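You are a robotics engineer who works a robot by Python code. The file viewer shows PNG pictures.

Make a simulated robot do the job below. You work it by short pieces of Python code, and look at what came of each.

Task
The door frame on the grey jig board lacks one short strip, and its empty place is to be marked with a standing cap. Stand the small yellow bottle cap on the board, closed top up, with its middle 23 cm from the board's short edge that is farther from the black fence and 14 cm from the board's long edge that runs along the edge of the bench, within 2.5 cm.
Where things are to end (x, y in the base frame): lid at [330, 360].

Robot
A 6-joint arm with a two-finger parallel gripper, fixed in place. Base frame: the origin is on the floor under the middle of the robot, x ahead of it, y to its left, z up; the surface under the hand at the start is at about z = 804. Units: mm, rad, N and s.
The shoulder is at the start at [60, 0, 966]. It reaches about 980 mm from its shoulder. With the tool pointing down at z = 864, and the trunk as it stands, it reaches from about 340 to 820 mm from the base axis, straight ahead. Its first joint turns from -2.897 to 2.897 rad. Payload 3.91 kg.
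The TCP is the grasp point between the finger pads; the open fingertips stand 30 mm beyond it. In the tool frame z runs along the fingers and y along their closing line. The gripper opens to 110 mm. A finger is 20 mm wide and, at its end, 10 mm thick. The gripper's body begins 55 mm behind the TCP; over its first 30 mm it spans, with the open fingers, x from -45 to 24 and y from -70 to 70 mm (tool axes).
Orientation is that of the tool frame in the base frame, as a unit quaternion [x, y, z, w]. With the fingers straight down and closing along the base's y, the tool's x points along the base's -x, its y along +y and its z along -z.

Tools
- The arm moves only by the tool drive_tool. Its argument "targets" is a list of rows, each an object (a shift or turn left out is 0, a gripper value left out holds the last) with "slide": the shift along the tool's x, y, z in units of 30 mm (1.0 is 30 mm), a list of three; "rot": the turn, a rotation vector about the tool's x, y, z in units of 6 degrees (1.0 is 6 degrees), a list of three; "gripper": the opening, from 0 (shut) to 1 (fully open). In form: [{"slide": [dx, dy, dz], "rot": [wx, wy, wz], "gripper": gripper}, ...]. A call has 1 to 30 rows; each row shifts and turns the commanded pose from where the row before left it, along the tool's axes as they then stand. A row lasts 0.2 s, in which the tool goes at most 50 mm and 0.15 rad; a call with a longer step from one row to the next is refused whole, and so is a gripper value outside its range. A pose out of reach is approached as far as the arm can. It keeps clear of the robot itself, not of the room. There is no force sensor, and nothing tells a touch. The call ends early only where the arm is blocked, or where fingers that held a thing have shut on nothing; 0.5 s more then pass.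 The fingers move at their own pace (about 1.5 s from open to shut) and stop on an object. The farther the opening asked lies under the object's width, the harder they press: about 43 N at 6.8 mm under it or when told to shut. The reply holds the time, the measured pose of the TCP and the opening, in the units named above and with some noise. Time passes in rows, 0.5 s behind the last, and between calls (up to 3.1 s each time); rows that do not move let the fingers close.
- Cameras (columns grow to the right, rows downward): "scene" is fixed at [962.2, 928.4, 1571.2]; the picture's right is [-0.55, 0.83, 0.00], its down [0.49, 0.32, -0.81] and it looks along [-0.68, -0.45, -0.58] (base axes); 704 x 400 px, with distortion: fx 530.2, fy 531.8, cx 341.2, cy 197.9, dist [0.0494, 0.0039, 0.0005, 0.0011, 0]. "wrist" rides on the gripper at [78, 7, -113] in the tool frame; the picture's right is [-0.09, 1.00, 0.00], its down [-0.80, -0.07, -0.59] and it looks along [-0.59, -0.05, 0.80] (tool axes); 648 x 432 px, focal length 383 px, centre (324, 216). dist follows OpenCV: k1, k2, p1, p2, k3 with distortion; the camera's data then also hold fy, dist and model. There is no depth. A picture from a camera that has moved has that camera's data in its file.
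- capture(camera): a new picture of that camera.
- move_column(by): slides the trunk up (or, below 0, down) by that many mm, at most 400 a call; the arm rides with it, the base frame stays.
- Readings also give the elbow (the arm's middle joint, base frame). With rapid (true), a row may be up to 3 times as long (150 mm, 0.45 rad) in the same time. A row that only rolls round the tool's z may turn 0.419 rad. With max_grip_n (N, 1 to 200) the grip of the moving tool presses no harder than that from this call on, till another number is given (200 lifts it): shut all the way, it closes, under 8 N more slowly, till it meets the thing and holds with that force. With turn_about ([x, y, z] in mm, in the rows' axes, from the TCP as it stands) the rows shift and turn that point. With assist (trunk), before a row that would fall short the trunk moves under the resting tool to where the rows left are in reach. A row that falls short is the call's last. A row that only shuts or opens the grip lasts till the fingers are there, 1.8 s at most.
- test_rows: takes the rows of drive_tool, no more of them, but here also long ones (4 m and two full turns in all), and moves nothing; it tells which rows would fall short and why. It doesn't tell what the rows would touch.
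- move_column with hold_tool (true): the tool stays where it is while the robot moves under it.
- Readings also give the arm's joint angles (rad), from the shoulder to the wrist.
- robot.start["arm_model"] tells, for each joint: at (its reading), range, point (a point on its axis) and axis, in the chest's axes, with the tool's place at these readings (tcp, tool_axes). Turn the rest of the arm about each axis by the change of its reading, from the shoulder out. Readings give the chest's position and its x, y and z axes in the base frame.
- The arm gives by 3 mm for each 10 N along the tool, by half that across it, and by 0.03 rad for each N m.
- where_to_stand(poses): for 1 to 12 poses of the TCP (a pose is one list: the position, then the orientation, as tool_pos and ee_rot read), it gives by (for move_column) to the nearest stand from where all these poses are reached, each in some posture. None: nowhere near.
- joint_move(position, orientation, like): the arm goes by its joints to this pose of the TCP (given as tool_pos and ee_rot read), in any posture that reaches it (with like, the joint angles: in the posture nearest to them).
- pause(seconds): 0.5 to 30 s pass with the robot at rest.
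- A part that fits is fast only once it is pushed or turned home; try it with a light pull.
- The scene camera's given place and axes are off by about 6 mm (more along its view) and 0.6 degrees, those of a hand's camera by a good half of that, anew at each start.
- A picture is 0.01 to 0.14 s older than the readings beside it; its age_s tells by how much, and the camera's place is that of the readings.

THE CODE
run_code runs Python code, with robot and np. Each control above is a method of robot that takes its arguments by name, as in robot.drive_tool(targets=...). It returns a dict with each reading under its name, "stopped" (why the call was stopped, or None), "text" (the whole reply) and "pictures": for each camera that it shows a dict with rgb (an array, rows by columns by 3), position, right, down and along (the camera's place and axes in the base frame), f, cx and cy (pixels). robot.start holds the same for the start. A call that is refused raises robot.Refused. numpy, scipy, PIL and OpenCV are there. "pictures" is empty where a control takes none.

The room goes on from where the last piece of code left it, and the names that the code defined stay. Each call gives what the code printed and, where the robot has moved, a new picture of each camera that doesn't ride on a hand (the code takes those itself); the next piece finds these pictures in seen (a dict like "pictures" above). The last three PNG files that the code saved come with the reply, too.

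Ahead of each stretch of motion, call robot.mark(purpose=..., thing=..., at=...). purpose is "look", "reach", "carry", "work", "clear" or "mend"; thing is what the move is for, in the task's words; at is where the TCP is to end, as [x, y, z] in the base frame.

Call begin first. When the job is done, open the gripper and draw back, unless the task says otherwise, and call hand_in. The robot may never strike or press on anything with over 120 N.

Request:
begin()

```text
The code runs in /workdir/runs/start0.
time: 0.0
tool_pos: [287.2, 405.6, 1042.5]
ee_rot: [0.0, 1.0, 0.0, 0.0]
gripper_width: 109.9
joint angles: [-1.058, 0.18, 0.0, 1.778, 0.0, 1.185, 1.058]
elbow: [113.1, 96.0, 1353.4]
trunk travel left (down, up): [-391.0, 219.0]
chest position: [-0.0, -0.7, 964.2]
chest axes: [[1.0, 0.0003, 0.0], [-0.0003, 1.0, -0.0001], [0.0, 0.0001, 1.0]]
at 0 s; pictures: scene
```

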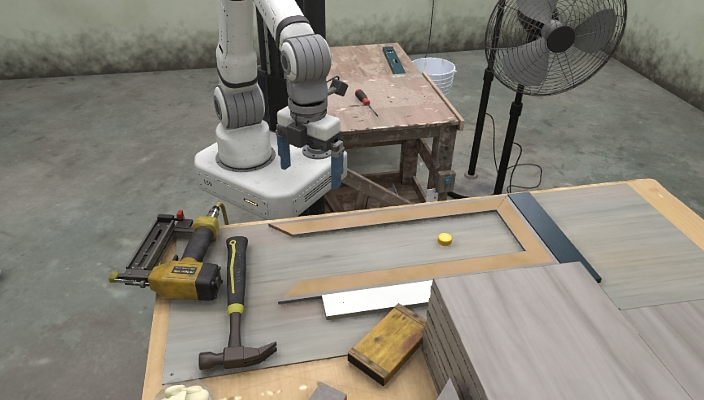

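```python
from PIL import Image
import cv2
print(robot.start.keys())
print(robot.start['text'])
print(robot.start['arm_model'])
s=robot.capture(camera='scene'); w=robot.capture(camera='wrist')
S=s['pictures']['scene']; W=w['pictures']['wrist']
for P in (S,W): print({k:v for k,v in P.items() if k!='rgb'})
Image.fromarray(S['rgb']).resize((1760,1000),Image.LANCZOS).save('s.png')
Image.fromarray(W['rgb']).resize((1296,864),Image.LANCZOS).save('w.png')
```

```text
dict_keys(['stopped', 'text', 'time', 'tool_pos', 'ee_rot', 'gripper_width', 'joint angles', 'elbow', 'trunk travel left (down, up)', 'chest position', 'chest axes', 'pictures', 'arm_model'])
time: 0.0
tool_pos: [287.2, 405.6, 1042.5]
ee_rot: [0.0, 1.0, 0.0, 0.0]
gripper_width: 109.9
joint angles: [-1.058, 0.18, 0.0, 1.778, 0.0, 1.185, 1.058]
elbow: [113.1, 96.0, 1353.4]
trunk travel left (down, up): [-391.0, 219.0]
chest position: [-0.0, -0.7, 964.2]
chest axes: [[1.0, 0.0003, 0.0], [-0.0003, 1.0, -0.0001], [0.0, 0.0001, 1.0]]
{'at': [-1.05732, 0.17907, 0.0, 1.77832, 0.0, 1.18438, 1.0568], 'range': [[-2.86234, 2.86234], [-1.46608, 2.05949], [0.0, 0.0], [0.03491, 2.56563], [-2.86234, 2.86234], [-2.00713, 2.00713], [-3.00197, 3.00197]], 'point': [[60.0, -0.1, -159.8], [60.0, -0.1, 0.2], [70.5, 18.5, 118.2], [113.2, 94.4, 387.0], [174.1, 202.3, 377.4], [288.6, 405.3, 282.6], [288.6, 405.3, 212.6]], 'axis': [[0.0, 0.0001, -1.0], [-0.871, 0.4912, 0.0], [0.0, 0.0, 0.0], [-0.871, 0.4912, 0.0], [0.455, 0.8068, -0.3769], [-0.8711, 0.4912, 0.0], [0.0, 0.0, -1.0]], 'slides': [False, False, False, False, False, False, False], 'tcp': [288.6, 405.3, 77.6], 'tool_axes': [[-1.0, -0.0005, 0.0], [-0.0005, 1.0, 0.0], [0.0, 0.0, -1.0]]}
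{'position': array([ 962.2,  928.4, 1571.2]), 'right': array([-0.5539,  0.8326,  0.    ]), 'down': array([ 0.487 ,  0.3241, -0.811 ]), 'along': array([-0.6752, -0.4493, -0.585 ]), 'f': 530.2, 'cx': 341.2, 'cy': 197.9, 'fy': 531.8, 'dist': array([0.0494, 0.0039, 0.0005, 0.0011, 0.    ]), 'model': 'radial', 'age_s': 0.064}
{'position': array([ 210. ,  412.6, 1155.4]), 'right': array([ 8.660e-02,  9.963e-01, -1.000e-04]), 'down': array([ 0.8015, -0.0695,  0.5938]), 'along': array([ 0.5916, -0.0515, -0.8046]), 'f': 382.6, 'cx': 324.0, 'cy': 216.0, 'age_s': 0.046}
at 0 s; pictures: s.png, w.png
```

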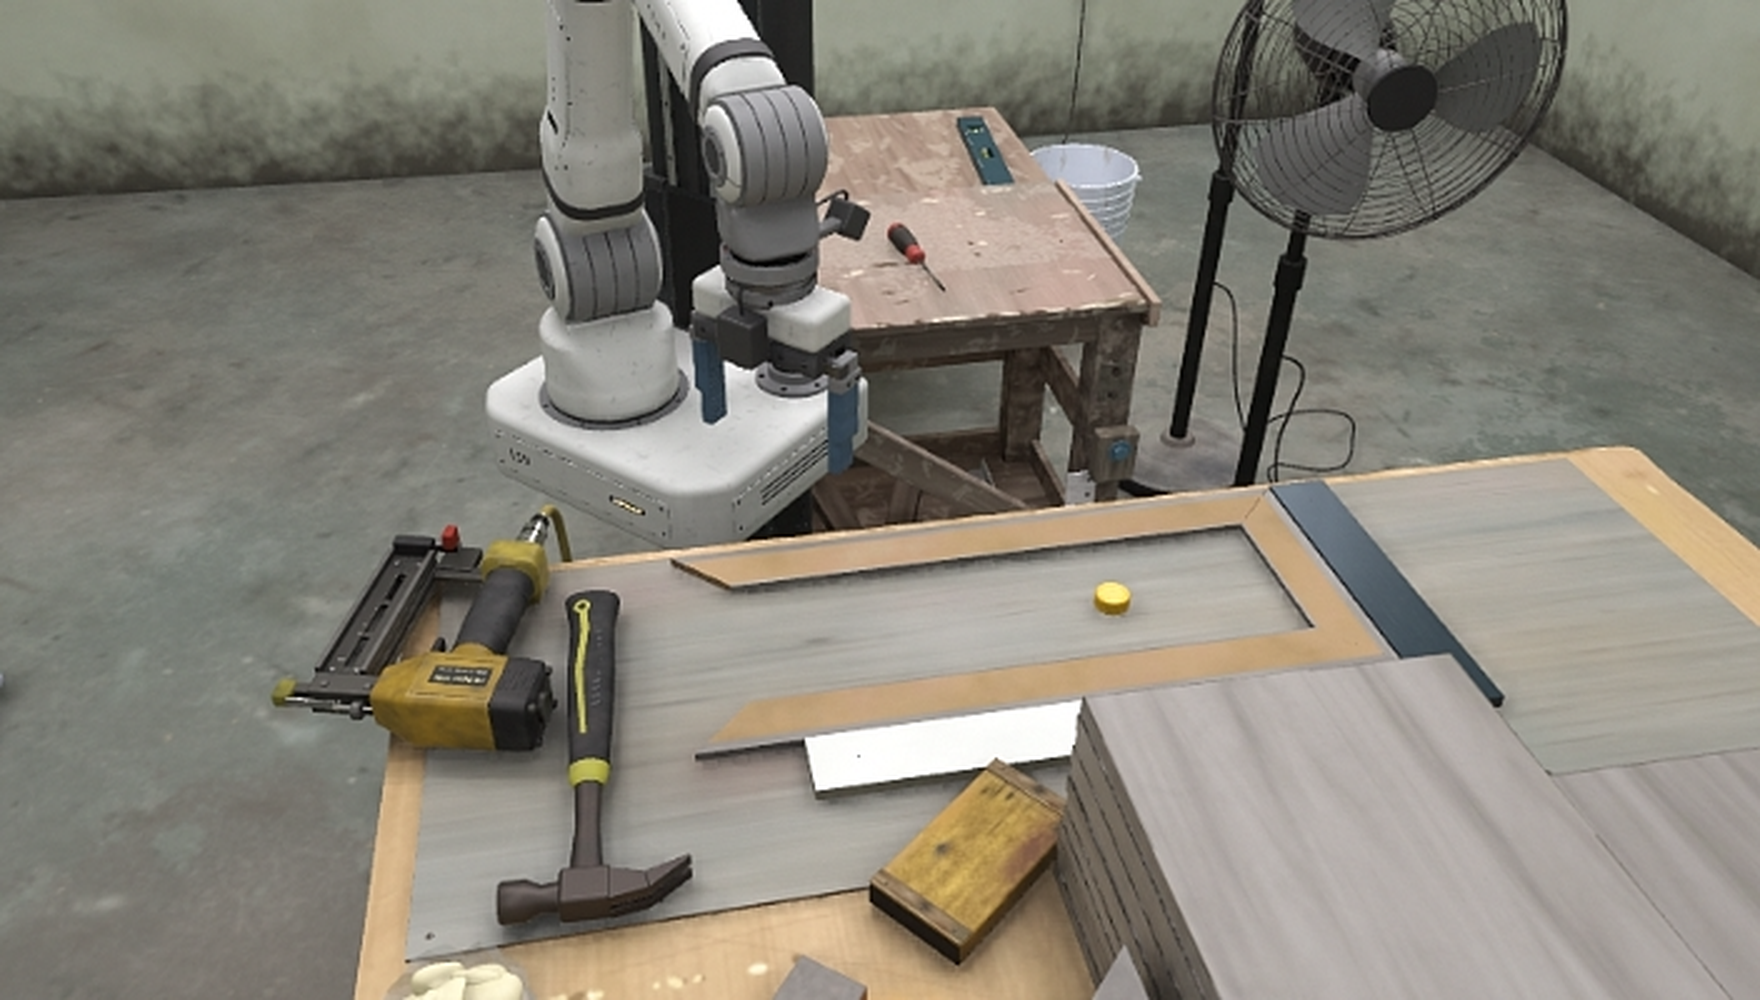

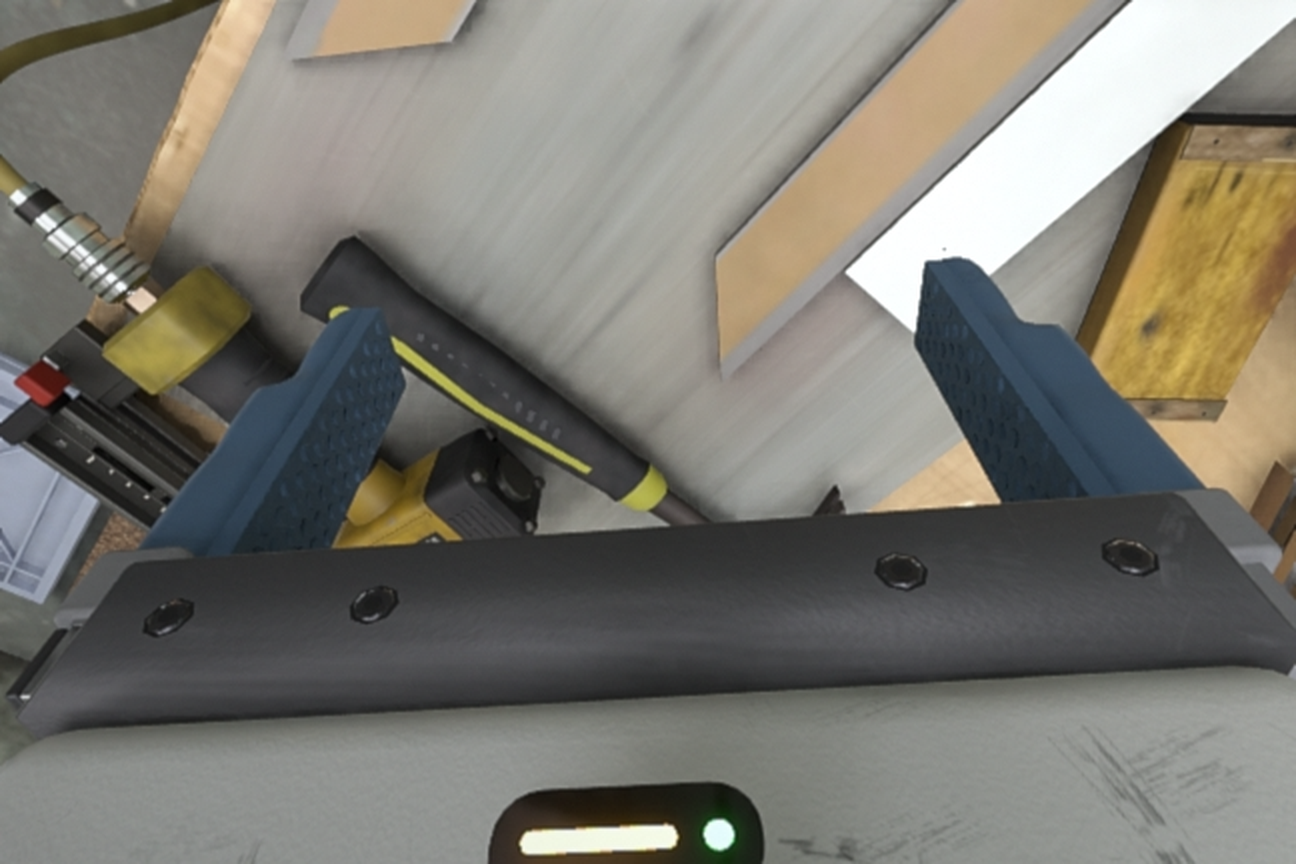

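```python
def ray(P,u,v):
    if 'dist' in P:
        K=np.array([[P['f'],0,P['cx']],[0,P['fy'],P['cy']],[0,0,1]])
        x,y=cv2.undistortPoints(np.array([[[u,v]]],float),K,np.array(P['dist'])).ravel()
    else: x,y=(u-P['cx'])/P['f'],(v-P['cy'])/P['f']
    return P['along']+x*P['right']+y*P['down']
def bp(P,u,v,z=804):
    d=ray(P,u,v); return P['position']+d*(z-P['position'][2])/d[2]
def proj(P,X):
    X=np.atleast_2d(X)-P['position']
    c=np.stack([X@P['right'],X@P['down'],X@P['along']],-1)
    if 'dist' in P:
        K=np.array([[P['f'],0,P['cx']],[0,P['fy'],P['cy']],[0,0,1]])
        return cv2.projectPoints(c,np.zeros(3),np.zeros(3),K,np.array(P['dist']))[0].reshape(-1,2)
    return c[:,:2]/c[:,2:]*P['f']+[P['cx'],P['cy']]
def ortho(P,x0,x1,y0,y1,z=804,s=1.0):
    xs=np.arange(x0,x1,1/s); ys=np.arange(y1,y0,-1/s)
    X,Y=np.meshgrid(xs,ys)
    uv=proj(P,np.stack([X.ravel(),Y.ravel(),np.full(X.size,z,float)],-1)).reshape(*X.shape,2).astype(np.float32)
    return cv2.remap(P['rgb'],uv[...,0],uv[...,1],cv2.INTER_CUBIC)
o=ortho(S,-400,800,0,1200).copy()
for g in range(0,1200,100):
    cv2.line(o,(g,0),(g,1200),(0,0,255),1); cv2.line(o,(0,g),(1200,g),(0,0,255),1)
    cv2.putText(o,str(g-400),(g+2,14),0,0.5,(255,0,0),1); cv2.putText(o,str(1200-g),(2,g-2),0,0.5,(255,0,0),1)
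cv2.circle(o,(730,1200-360),15,(255,0,0),2)
Image.fromarray(o).save('o.png')
Image.fromarray(S['rgb'][215:265,415:475]).resize((1200,1000),Image.BICUBIC).save('c.png')
o=ortho(W,100,800,100,800,s=1.4).copy();cv2.circle(o,(int(230*1.4),int(440*1.4)),15,(255,0,0),2)
Image.fromarray(o).save('ow.png')
print(bp(S,444.5,240,811))
```

```text
[ 90.31595087 621.54325608 811.        ]
at 0 s; pictures: o.png, c.png, ow.png
```

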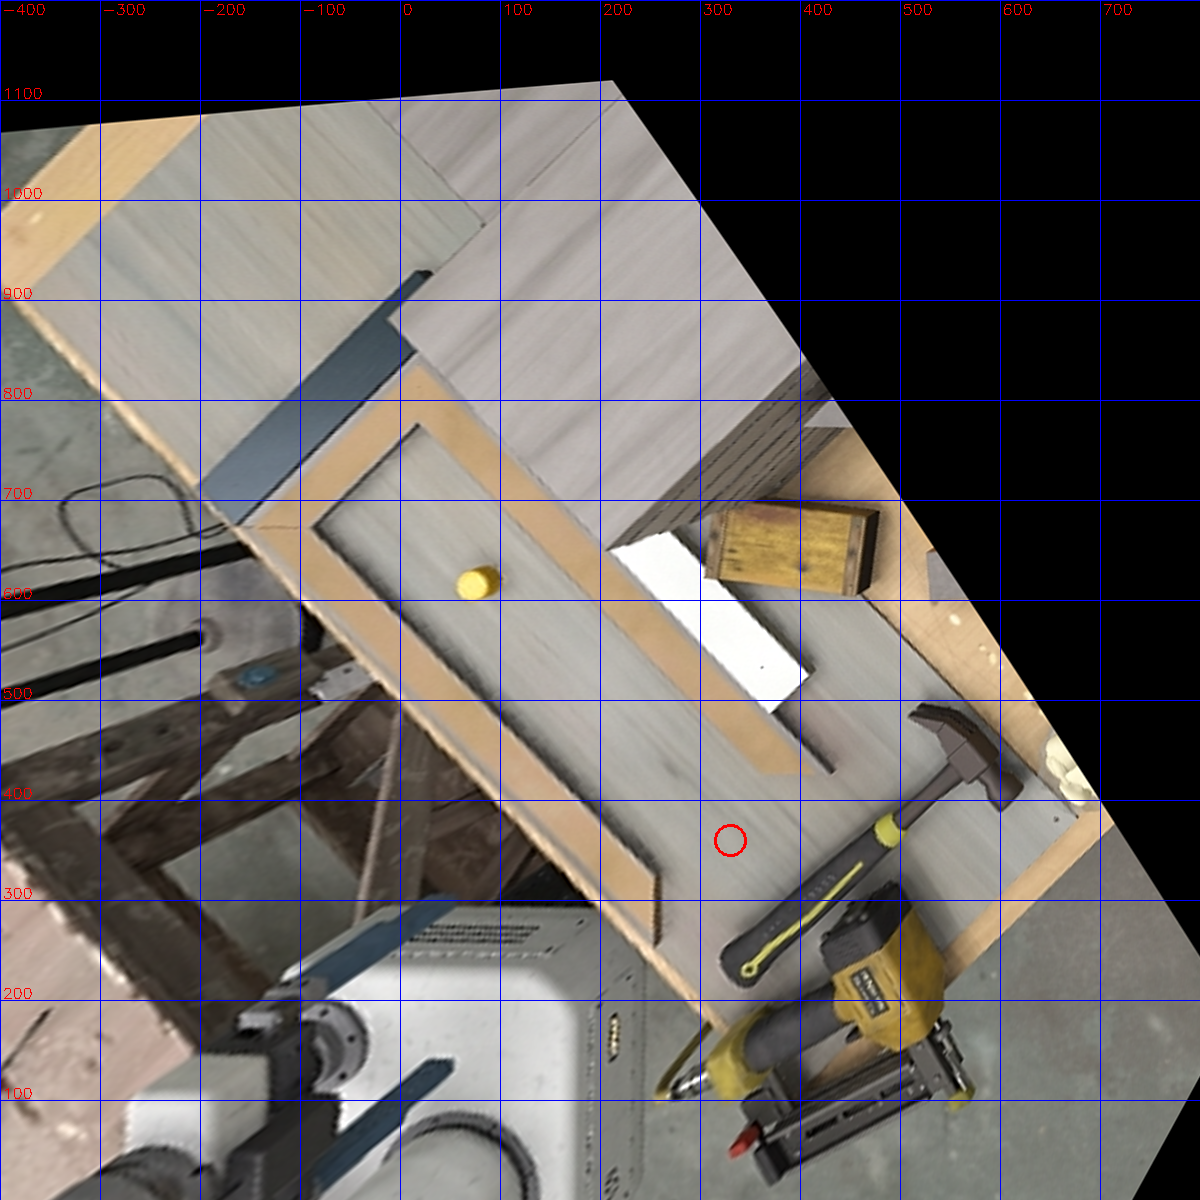

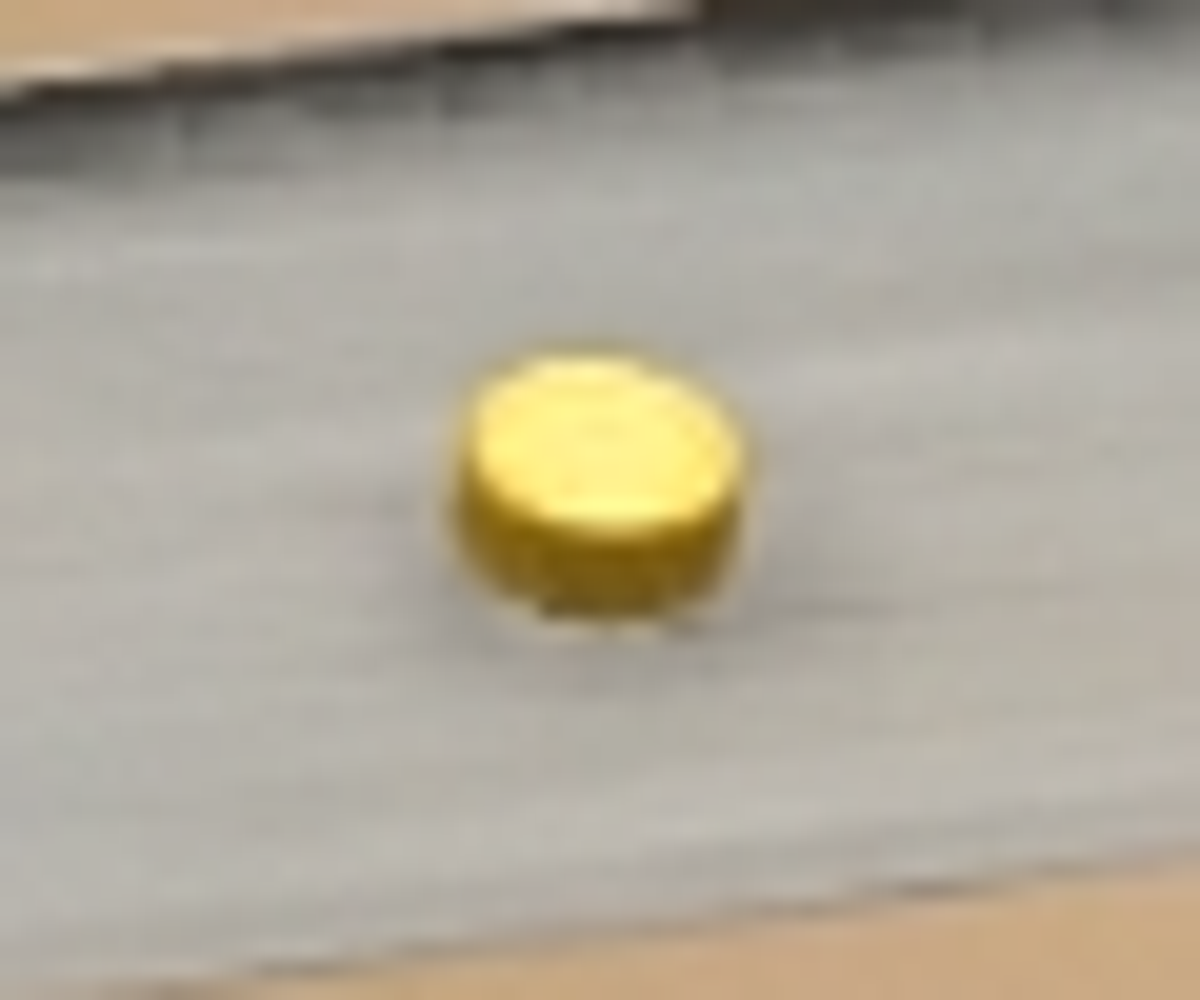

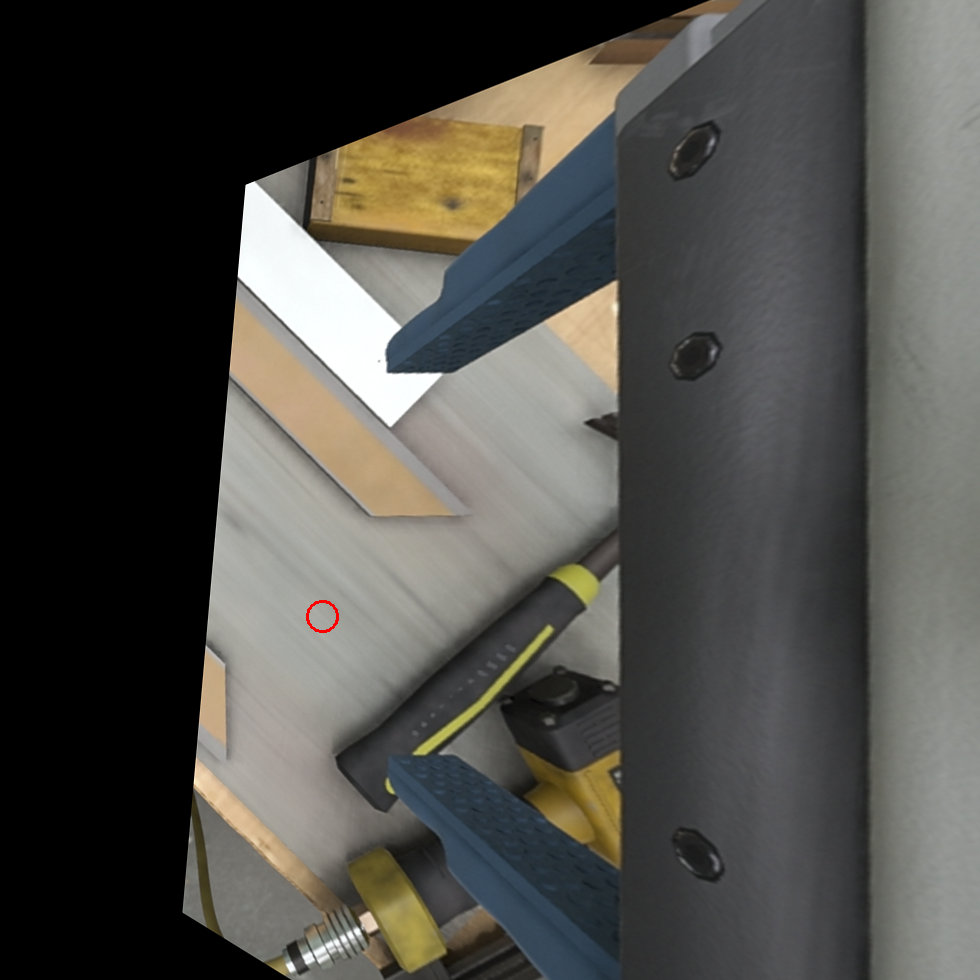

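```python
from scipy.spatial.transform import Rotation as Rot
R0=np.diag([-1.,1,-1])
def rows_path(pts,n,g0=None,g1=None):
    pts=np.array(pts,float)
    d=np.r_[0,np.cumsum(np.linalg.norm(np.diff(pts,axis=0),axis=1))]
    t=(np.arange(n)+.5)/n
    v=np.minimum(1,np.minimum(t,1-t)/0.28); sfr=np.r_[0,np.cumsum(v)]/v.sum()
    q=np.stack([np.interp(sfr*d[-1],d,pts[:,i]) for i in range(3)],-1)
    rows=[]
    for i in range(n):
        r={'slide':(R0.T@(q[i+1]-q[i])/30).tolist()}
        if g1 is not None: r['gripper']=float(g1 if g0 is None else g0+(g1-g0)*(i+1)/n)
        rows.append(r)
    return rows
def bez(P,n=100):
    P=np.array(P,float); t=np.linspace(0,1,n)[:,None]
    from math import comb
    k=len(P)-1
    return sum(comb(k,i)*t**i*(1-t)**(k-i)*P[i] for i in range(k+1))
cap=bp(S,444.75,236.75,816); print(cap)
p0=np.array(w['tool_pos']); p1=np.array([cap[0],cap[1],895])
rows=rows_path(bez([p0,[p1[0]+20,p1[1]-20,1010],p1]),11,1,0.55)
t=robot.test_rows(targets=rows); print(t['text'])
print(max(np.linalg.norm(r['slide'])*30 for r in rows))
print(robot.where_to_stand(poses=[[cap[0],cap[1],835,0,1,0,0],[330,360,835,0,1,0,0]])['text'])
```

```text
[ 85.61723333 619.37620019 816.        ]
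Traceback (most recent call last):
  File "code3", line 22, in <module>
    p0=np.array(w['tool_pos']); p1=np.array([cap[0],cap[1],895])
                ~^^^^^^^^^^^^
KeyError: 'tool_pos'
at 0 s; pictures: none, as the robot has not moved
```

```python
p0=np.array(robot.start['tool_pos']); p1=np.array([cap[0],cap[1],895])
rows=rows_path(bez([p0,[p1[0]+20,p1[1]-20,1010],p1]),11,1,0.55)
t=robot.test_rows(targets=rows); print(t['text'])
print(max(np.linalg.norm(r['slide'])*30 for r in rows))
print(robot.where_to_stand(poses=[[cap[0],cap[1],835,0,1,0,0],[330,360,835,0,1,0,0]])['text'])
```

```text
every row is in reach
43.7899189457441
by: 0.0
at 0 s; pictures: scene
```

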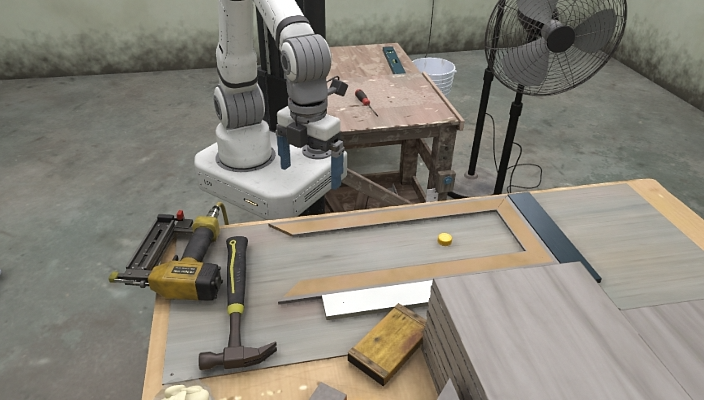

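```python
robot.mark(purpose='reach',thing='small yellow bottle cap',at=p1.tolist())
r1=robot.drive_tool(targets=rows); print(r1['text'])
W1=robot.capture(camera='wrist')['pictures']['wrist']
print({k:v for k,v in W1.items() if k!='rgb'})
Image.fromarray(W1['rgb']).resize((1296,864),Image.LANCZOS).save('w.png')
```

```text
time: 2.7
tool_pos: [85.8, 618.4, 895.3]
ee_rot: [0.0, 1.0, 0.001, -0.002]
gripper_width: 60.9
joint angles: [-1.527, 0.679, 0.0, 1.419, 0.003, 1.044, 1.527]
elbow: [70.4, 276.8, 1255.1]
joints allow a turn about the tool's z of: [1.396, -4.538]
trunk travel left (down, up): [-391.0, 219.0]
chest position: [-0.0, -0.6, 964.2]
chest axes: [[1.0, 0.0003, 0.0], [-0.0003, 1.0, -0.0002], [0.0, 0.0002, 1.0]]
{'position': array([   7.4,  626.1, 1009.6]), 'right': array([0.0901, 0.9959, 0.0014]), 'down': array([ 0.8031, -0.0735,  0.5912]), 'along': array([ 0.5889, -0.0521, -0.8065]), 'f': 382.6, 'cx': 324.0, 'cy': 216.0, 'age_s': 0.04}
at 3 s; pictures: scene, w.png
```

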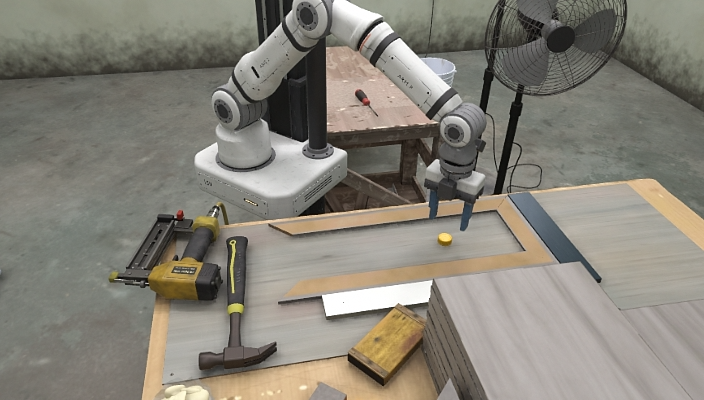

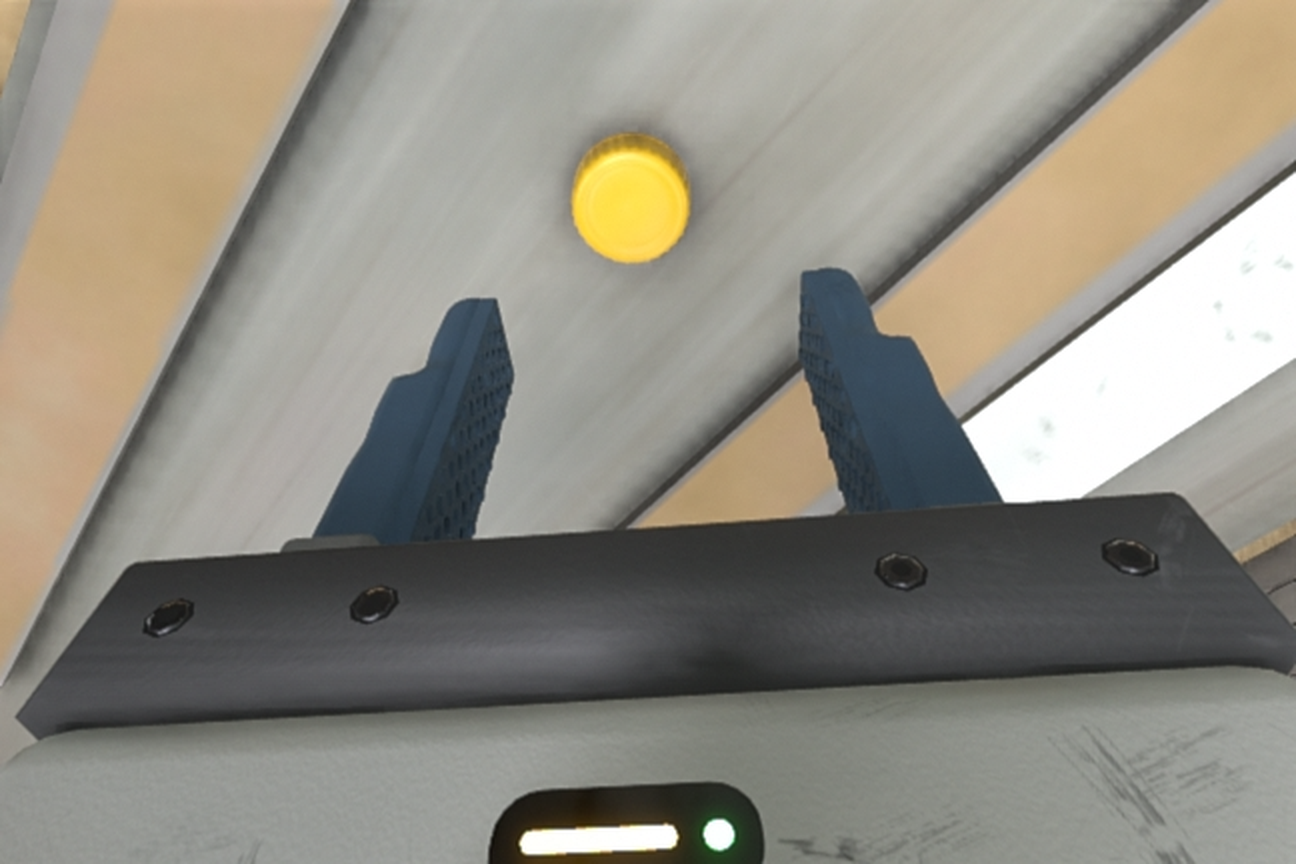

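```python
S1=seen['scene']
def tri(obs):
    A=np.zeros((3,3));b=np.zeros(3)
    for P,u,v in obs:
        d=ray(P,u,v);d/=np.linalg.norm(d);M=np.eye(3)-np.outer(d,d);A+=M;b+=M@P['position']
    return np.linalg.solve(A,b)
print('cap top',tri([(W1,315.5,103),(S,444.75,236.75)]))
for z in (812,816,820): print(bp(W1,315.5,103,z), np.linalg.norm(bp(W1,286,104,z)-bp(W1,345,100,z)))
tp=np.array(r1['tool_pos']);Rm=Rot.from_quat(r1['ee_rot']).as_matrix()
for sy in(-1,1):
  for sx in (10,-10):
    X=tp+Rm@np.array([sx,sy*30.45,30]); print(sy,sx,proj(W1,X)*2,proj(S1,X))
for u,v in [(497,298),(514,378),(801,272),(799,352)]:
    print(Rm.T@(bp(W1,u/2,v/2,tp[2]-30)-tp))
im=cv2.resize(S1['rgb'][185:255,415:485],None,fx=14,fy=14,interpolation=cv2.INTER_CUBIC)
for sy in(-40.45,-30.45,30.45,40.45):
  for sx in (10,-10):
    u,v=proj(S1,tp+Rm@np.array([sx,sy,30]))[0]; cv2.circle(im,(int((u-415+.5)*14),int((v-185+.5)*14)),3,(255,0,0),-1)
Image.fromarray(im).save('c.png')
Image.fromarray(W1['rgb'][50:150,265:365]).resize((1000,1000),Image.BICUBIC).save('c2.png')
```

```text
cap top [ 78.43152098 616.097297   809.76462128]
[ 77.82989859 615.52311259 812.        ] 31.107391400352494
[ 76.40419214 615.73721962 816.        ] 30.47768712099302
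[ 74.97848569 615.95132665 820.        ] 29.847982841633662
-1 10 [[493.67648367 298.40848037]] [[435.94892256 211.84102497]]
-1 -10 [[512.49001262 379.59295979]] [[431.93194862 216.54053174]]
1 10 [[789.23038017 273.89835615]] [[462.07975031 221.41412465]]
1 -10 [[787.4736559  358.40785014]] [[458.26757717 226.34708236]]
[ 10.04062629 -29.73124191  29.98099993]
[ -9.55284004 -29.99892321  29.9020903 ]
[10.15353532 32.841945   30.10659856]
[-8.61558108 32.92630683 30.03169045]
at 3 s; pictures: c.png, c2.png
```

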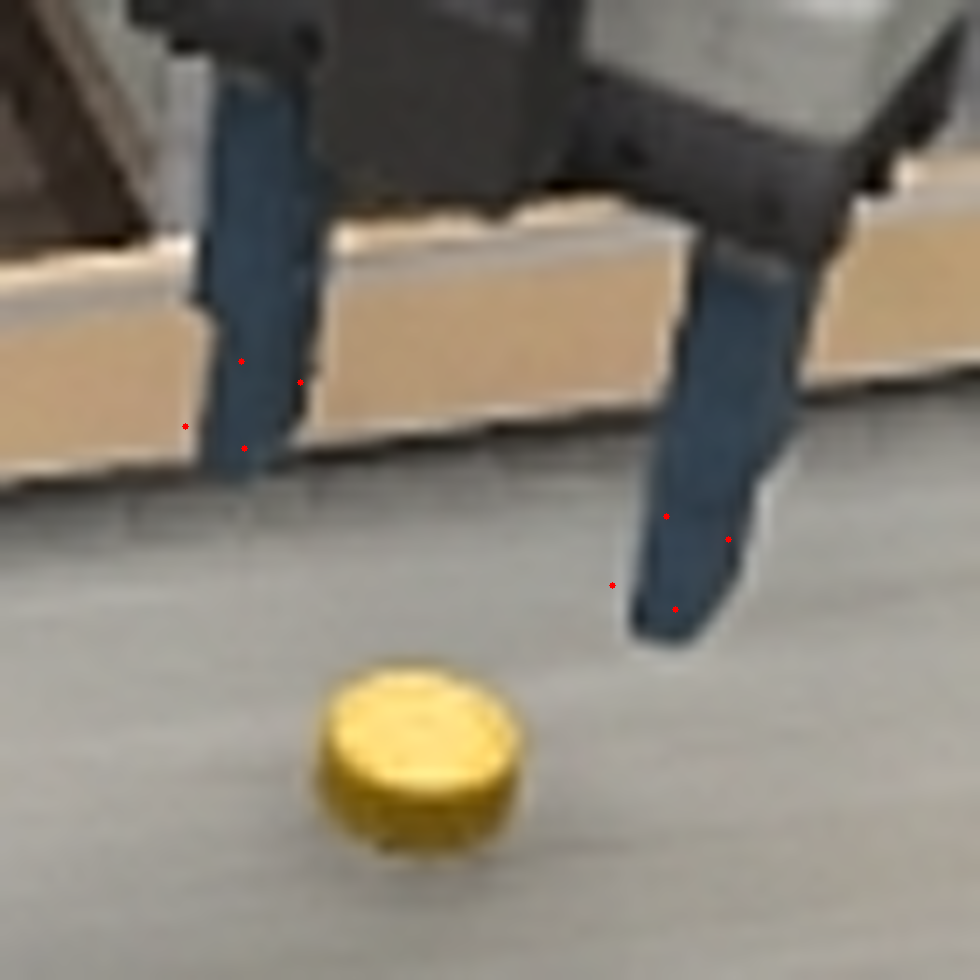

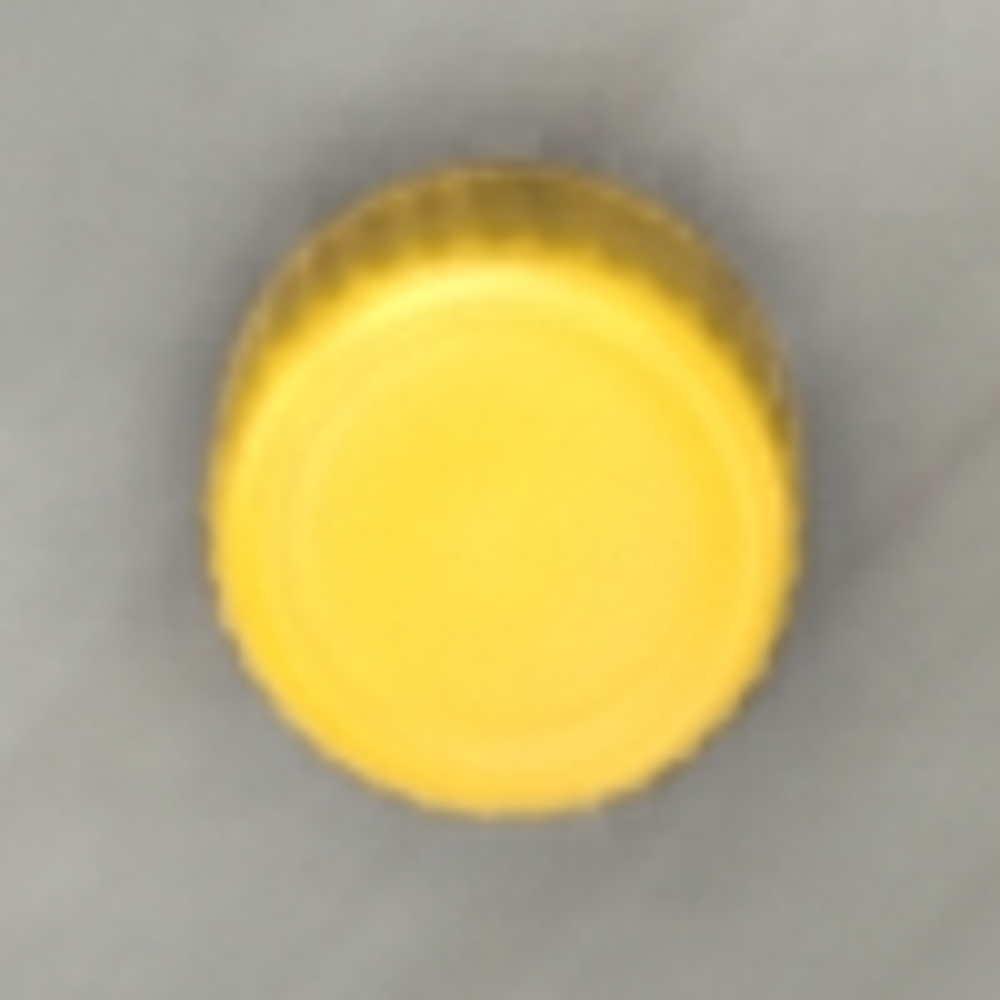

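```python
off=np.array([1.2,2.9])
c=tri([(W1,315.3,102.8),(S,444.75-off[0],236.75-off[1])]);print(c)
print(bp(S,444.75-off[0],236.75-off[1],c[2]),bp(W1,315.3,102.8,c[2]))
# bottom rim nearest each camera -> board height
for P,u,v in [(W1,315.5,65.8),(S,444.8-off[0],245.7-off[1])]:
    for z in (800,802,804,806):
        print(z,np.linalg.norm(bp(P,u,v,z)[:2]-c[:2]))
```

```text
[ 76.95924543 614.17149557 815.27081928]
[ 77.06706104 612.66513722 815.27081928] [ 76.54978047 615.60600051 815.27081928]
800 15.003225993048908
802 15.53340478104716
804 16.06359056622539
806 16.593782677885642
800 11.88128117562789
802 14.271642184679601
804 16.666362554891897
806 19.063799539049324
at 3 s; pictures: none, as the robot has not moved
```

```python
pg=np.array([76.7,614.0,836.5])
robot.mark(purpose='reach',thing='small yellow bottle cap',at=pg.tolist())
pc=np.array(r1['tool_pos'])
rows=rows_path(bez([pc,[pg[0],pg[1],870],pg]),5)
rows.append({'gripper':0.0})
r2=robot.drive_tool(targets=rows,max_grip_n=15); print(r2['text'])
W2=robot.capture(camera='wrist')['pictures']['wrist']
Image.fromarray(W2['rgb']).resize((1296,864),Image.LANCZOS).save('w.png')
S2=robot.capture(camera='scene')['pictures']['scene']
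Image.fromarray(S2['rgb'][195:265,410:480]).resize((980,980),Image.BICUBIC).save('c.png')
```

```text
time: 6.6
tool_pos: [79.3, 613.1, 836.9]
ee_rot: [0.0, 1.0, 0.001, -0.002]
gripper_width: 30.8
joint angles: [-1.541, 0.738, 0.0, 1.484, 0.003, 0.918, 1.541]
elbow: [70.9, 296.7, 1237.3]
joints allow a turn about the tool's z of: [1.396, -4.538]
trunk travel left (down, up): [-391.0, 219.0]
chest position: [-0.1, -0.7, 964.2]
chest axes: [[1.0, 0.0003, 0.0001], [-0.0003, 1.0, 0.0], [-0.0001, 0.0, 1.0]]
at 7 s; pictures: scene, w.png, c.png
```

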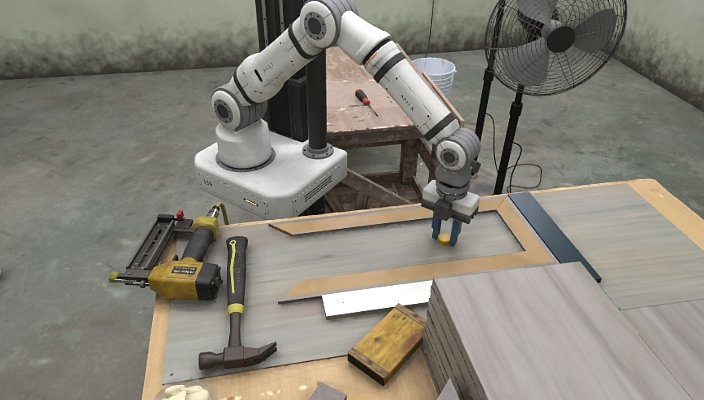

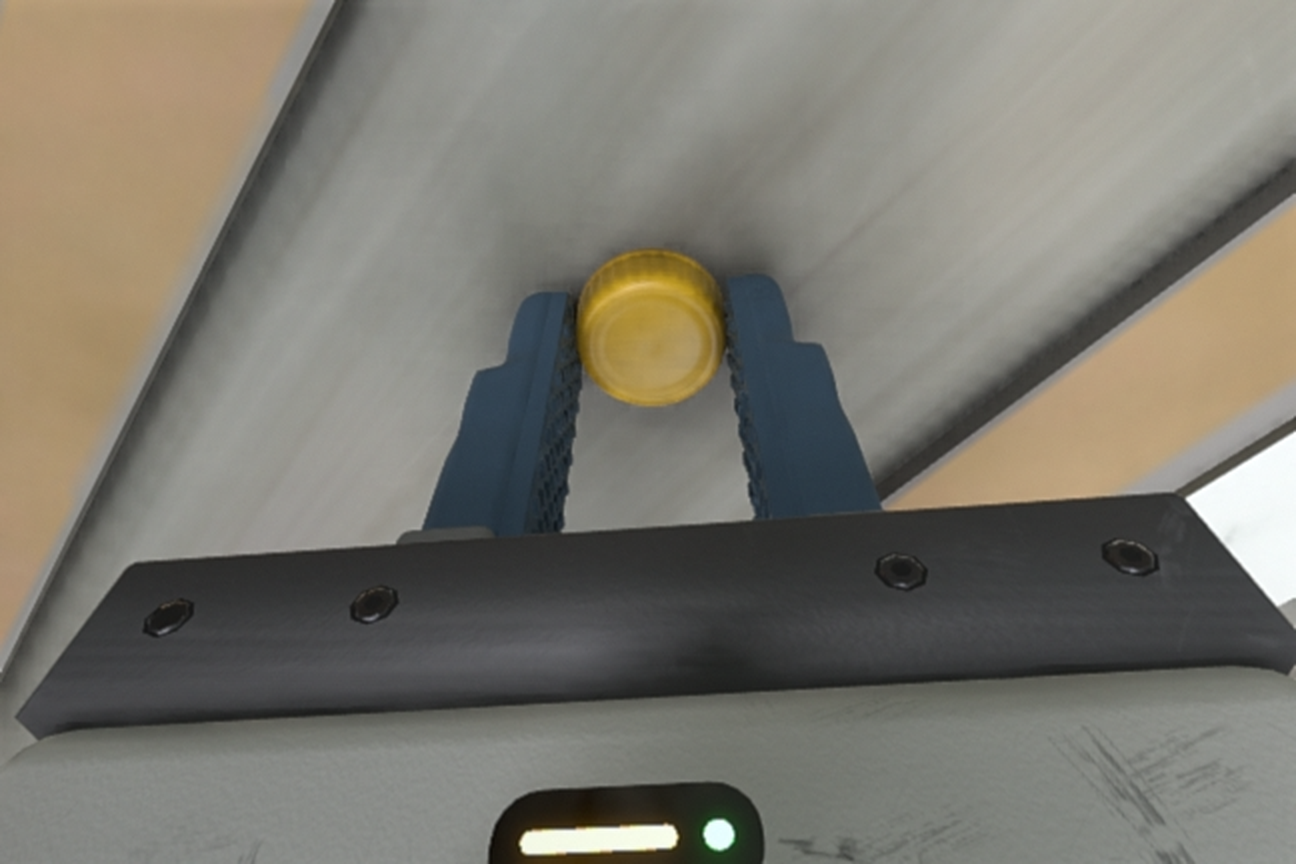

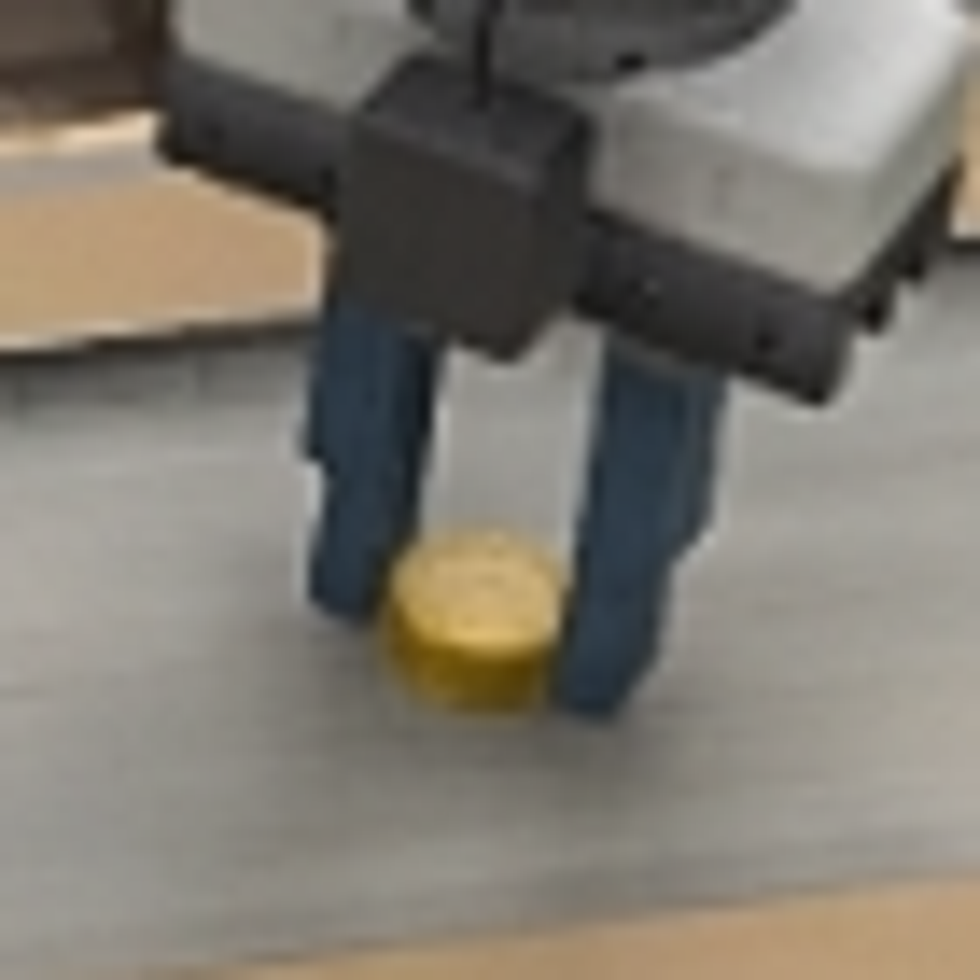

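```python
def sp(u,v,z=804): return bp(S,u/2.5-.5-off[0],v/2.5-.5-off[1],z)[:2]
a,b=sp(407,961),sp(425,760)
c1,c2=sp(560,572),sp(1567,459)
wl=[bp(W,277/2,0,804)[:2],bp(W,160/2,250/2,804)[:2]]
def dist(p,a,b):
    d=(b-a)/np.linalg.norm(b-a); q=np.array(p)-a; return abs(d[0]*q[1]-d[1]*q[0])
print(a,b,c1,c2,wl)
print(dist([330,360],a,b),dist([330,360],c1,c2),dist([330,360],*wl))
dl=(c2-c1)/np.linalg.norm(c2-c1); print((np.array([330,360])-a)@dl,(np.array([330,360])-b)@dl)
print(bp(W2,326.5,171.5,816)-r2['tool_pos'])
```

```text
[674.23126023 376.97421829] [545.45543596 247.73334746] [318.27377601 170.84779604] [-388.90146431  899.43432414] [array([239.94222581, 259.89427447]), array([338.45863551, 163.53121872])]
231.86564672505443 140.15596273884103 134.5361949546695
227.57146838275813 230.6207455762015
[ -2.86336295   2.72121084 -20.9       ]
at 7 s; pictures: none, as the robot has not moved
```

```python
pc=np.array(r2['tool_pos']); pp=np.array([332.5,360,836.3])
path=bez([pc,pc+[0,0,70],pc+[0,0,60],pp+[0,0,60],pp+[0,0,70],pp+[0,0,4]],300)
rows=rows_path(path,15)
rows.append({'slide':[0,0,4/30]})
print(max(np.linalg.norm(r['slide'])*30 for r in rows))
t=robot.test_rows(targets=rows); print(t['text'])
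if 'every row' in t['text']:
    robot.mark(purpose='carry',thing='small yellow bottle cap',at=pp.tolist())
    r3=robot.drive_tool(targets=rows); print(r3['text'])
    W3=robot.capture(camera='wrist')['pictures']['wrist']
    Image.fromarray(W3['rgb']).resize((1296,864),Image.LANCZOS).save('w.png')
    S3=robot.capture(camera='scene')['pictures']['scene']
    Image.fromarray(S3['rgb'][215:295,245:325]).resize((960,960),Image.BICUBIC).save('c.png')
```

```text
39.13981754113971
every row is in reach
time: 10.1
tool_pos: [333.0, 361.9, 838.2]
ee_rot: [0.0, 1.0, 0.001, -0.002]
gripper_width: 30.8
joint angles: [-0.925, 0.426, 0.0, 2.068, 0.005, 0.649, 0.923]
elbow: [177.4, 157.6, 1315.9]
joints allow a turn about the tool's z of: [2.094, -3.84]
trunk travel left (down, up): [-391.0, 219.0]
chest position: [0.1, -0.8, 964.3]
chest axes: [[1.0, 0.0002, -0.0001], [-0.0002, 1.0, 0.0], [0.0001, 0.0, 1.0]]
at 10 s; pictures: scene, w.png, c.png
```

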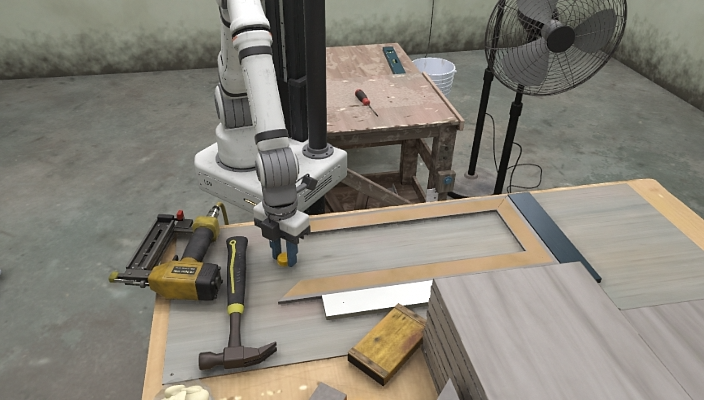

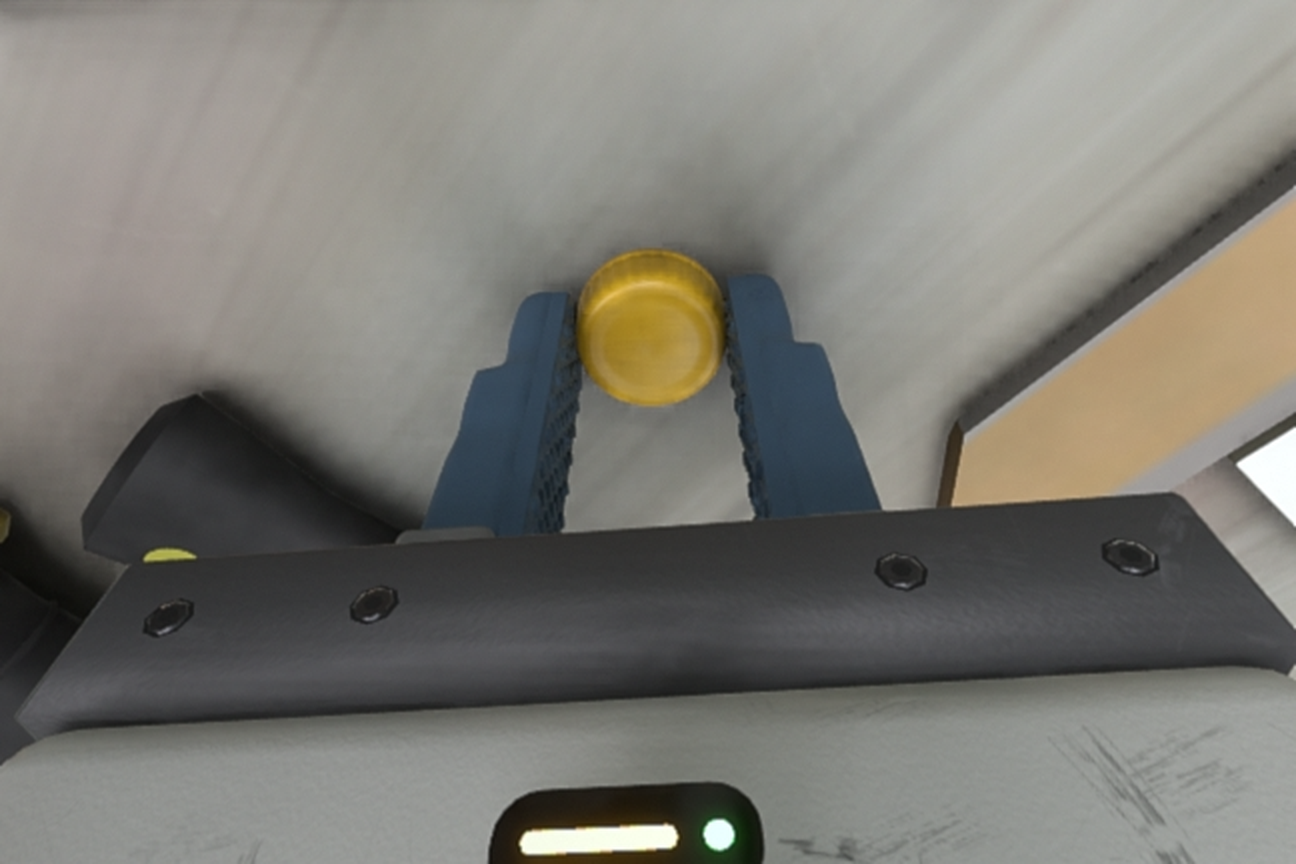

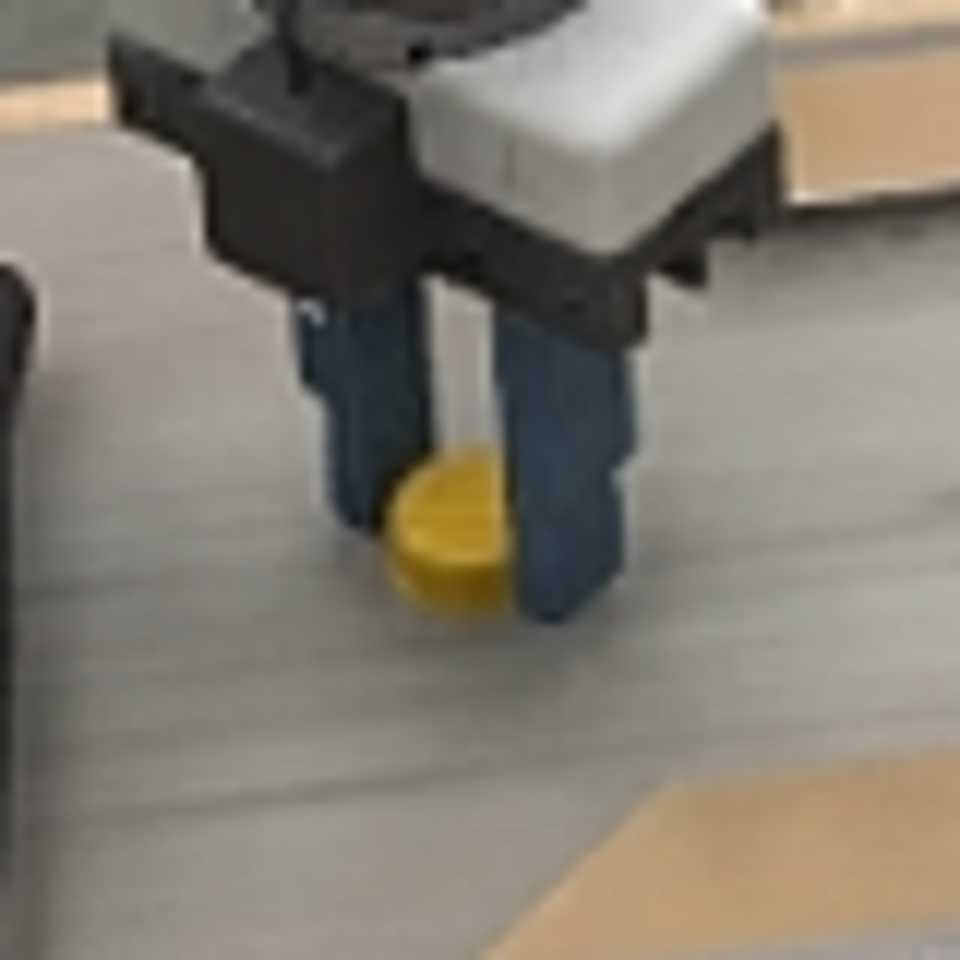

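```python
robot.mark(purpose='carry',thing='small yellow bottle cap',at=[333,361.9,836.4])
r4=robot.drive_tool(targets=[{'slide':[0,0,1.8/30]}]); print(r4['tool_pos'])
pc=np.array(r4['tool_pos']); pe=pc+[0,0,150]
robot.mark(purpose='clear',thing='small yellow bottle cap',at=pe.tolist())
rows=[{'gripper':0.5}]+rows_path([pc,pe],6,0.5,1.0)
r5=robot.drive_tool(targets=rows); print(r5['text'])
W5=robot.capture(camera='wrist')['pictures']['wrist']
Image.fromarray(W5['rgb']).resize((1296,864),Image.LANCZOS).save('w.png')
S5=robot.capture(camera='scene')['pictures']['scene']
Image.fromarray(S5['rgb']).resize((1760,1000),Image.LANCZOS).save('s.png')
hsv=cv2.cvtColor(W5['rgb'],cv2.COLOR_RGB2HSV); m=((hsv[...,0]>18)&(hsv[...,0]<32)&(hsv[...,1]>130)).astype(np.uint8)
n,l,st,ce=cv2.connectedComponentsWithStats(m); e=proj(W5,[330,360,810])[0]
i=min(range(1,n),key=lambda i:np.linalg.norm(ce[i]-e)); cc=bp(W5,*ce[i],810); print(st[i],cc,dist(cc[:2],a,b),dist(cc[:2],c1,c2))
```

```text
[333.0, 361.9, 838.2]
time: 12.8
tool_pos: [330.2, 361.1, 985.0]
ee_rot: [0.002, 1.0, 0.003, -0.001]
gripper_width: 110.0
joint angles: [-0.927, 0.197, 0.0, 1.92, 0.003, 1.019, 0.927]
elbow: [130.0, 90.1, 1352.3]
joints allow a turn about the tool's z of: [2.094, -3.84]
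trunk travel left (down, up): [-391.0, 219.0]
chest position: [0.1, -0.7, 964.2]
chest axes: [[1.0, 0.0002, -0.0001], [-0.0002, 1.0, -0.0001], [0.0001, 0.0001, 1.0]]
[ 303   44   42   47 1551] [330.46551904 362.86434802 810.        ] 233.55762836384574 142.48497977319147
at 13 s; pictures: scene, w.png, s.png
```

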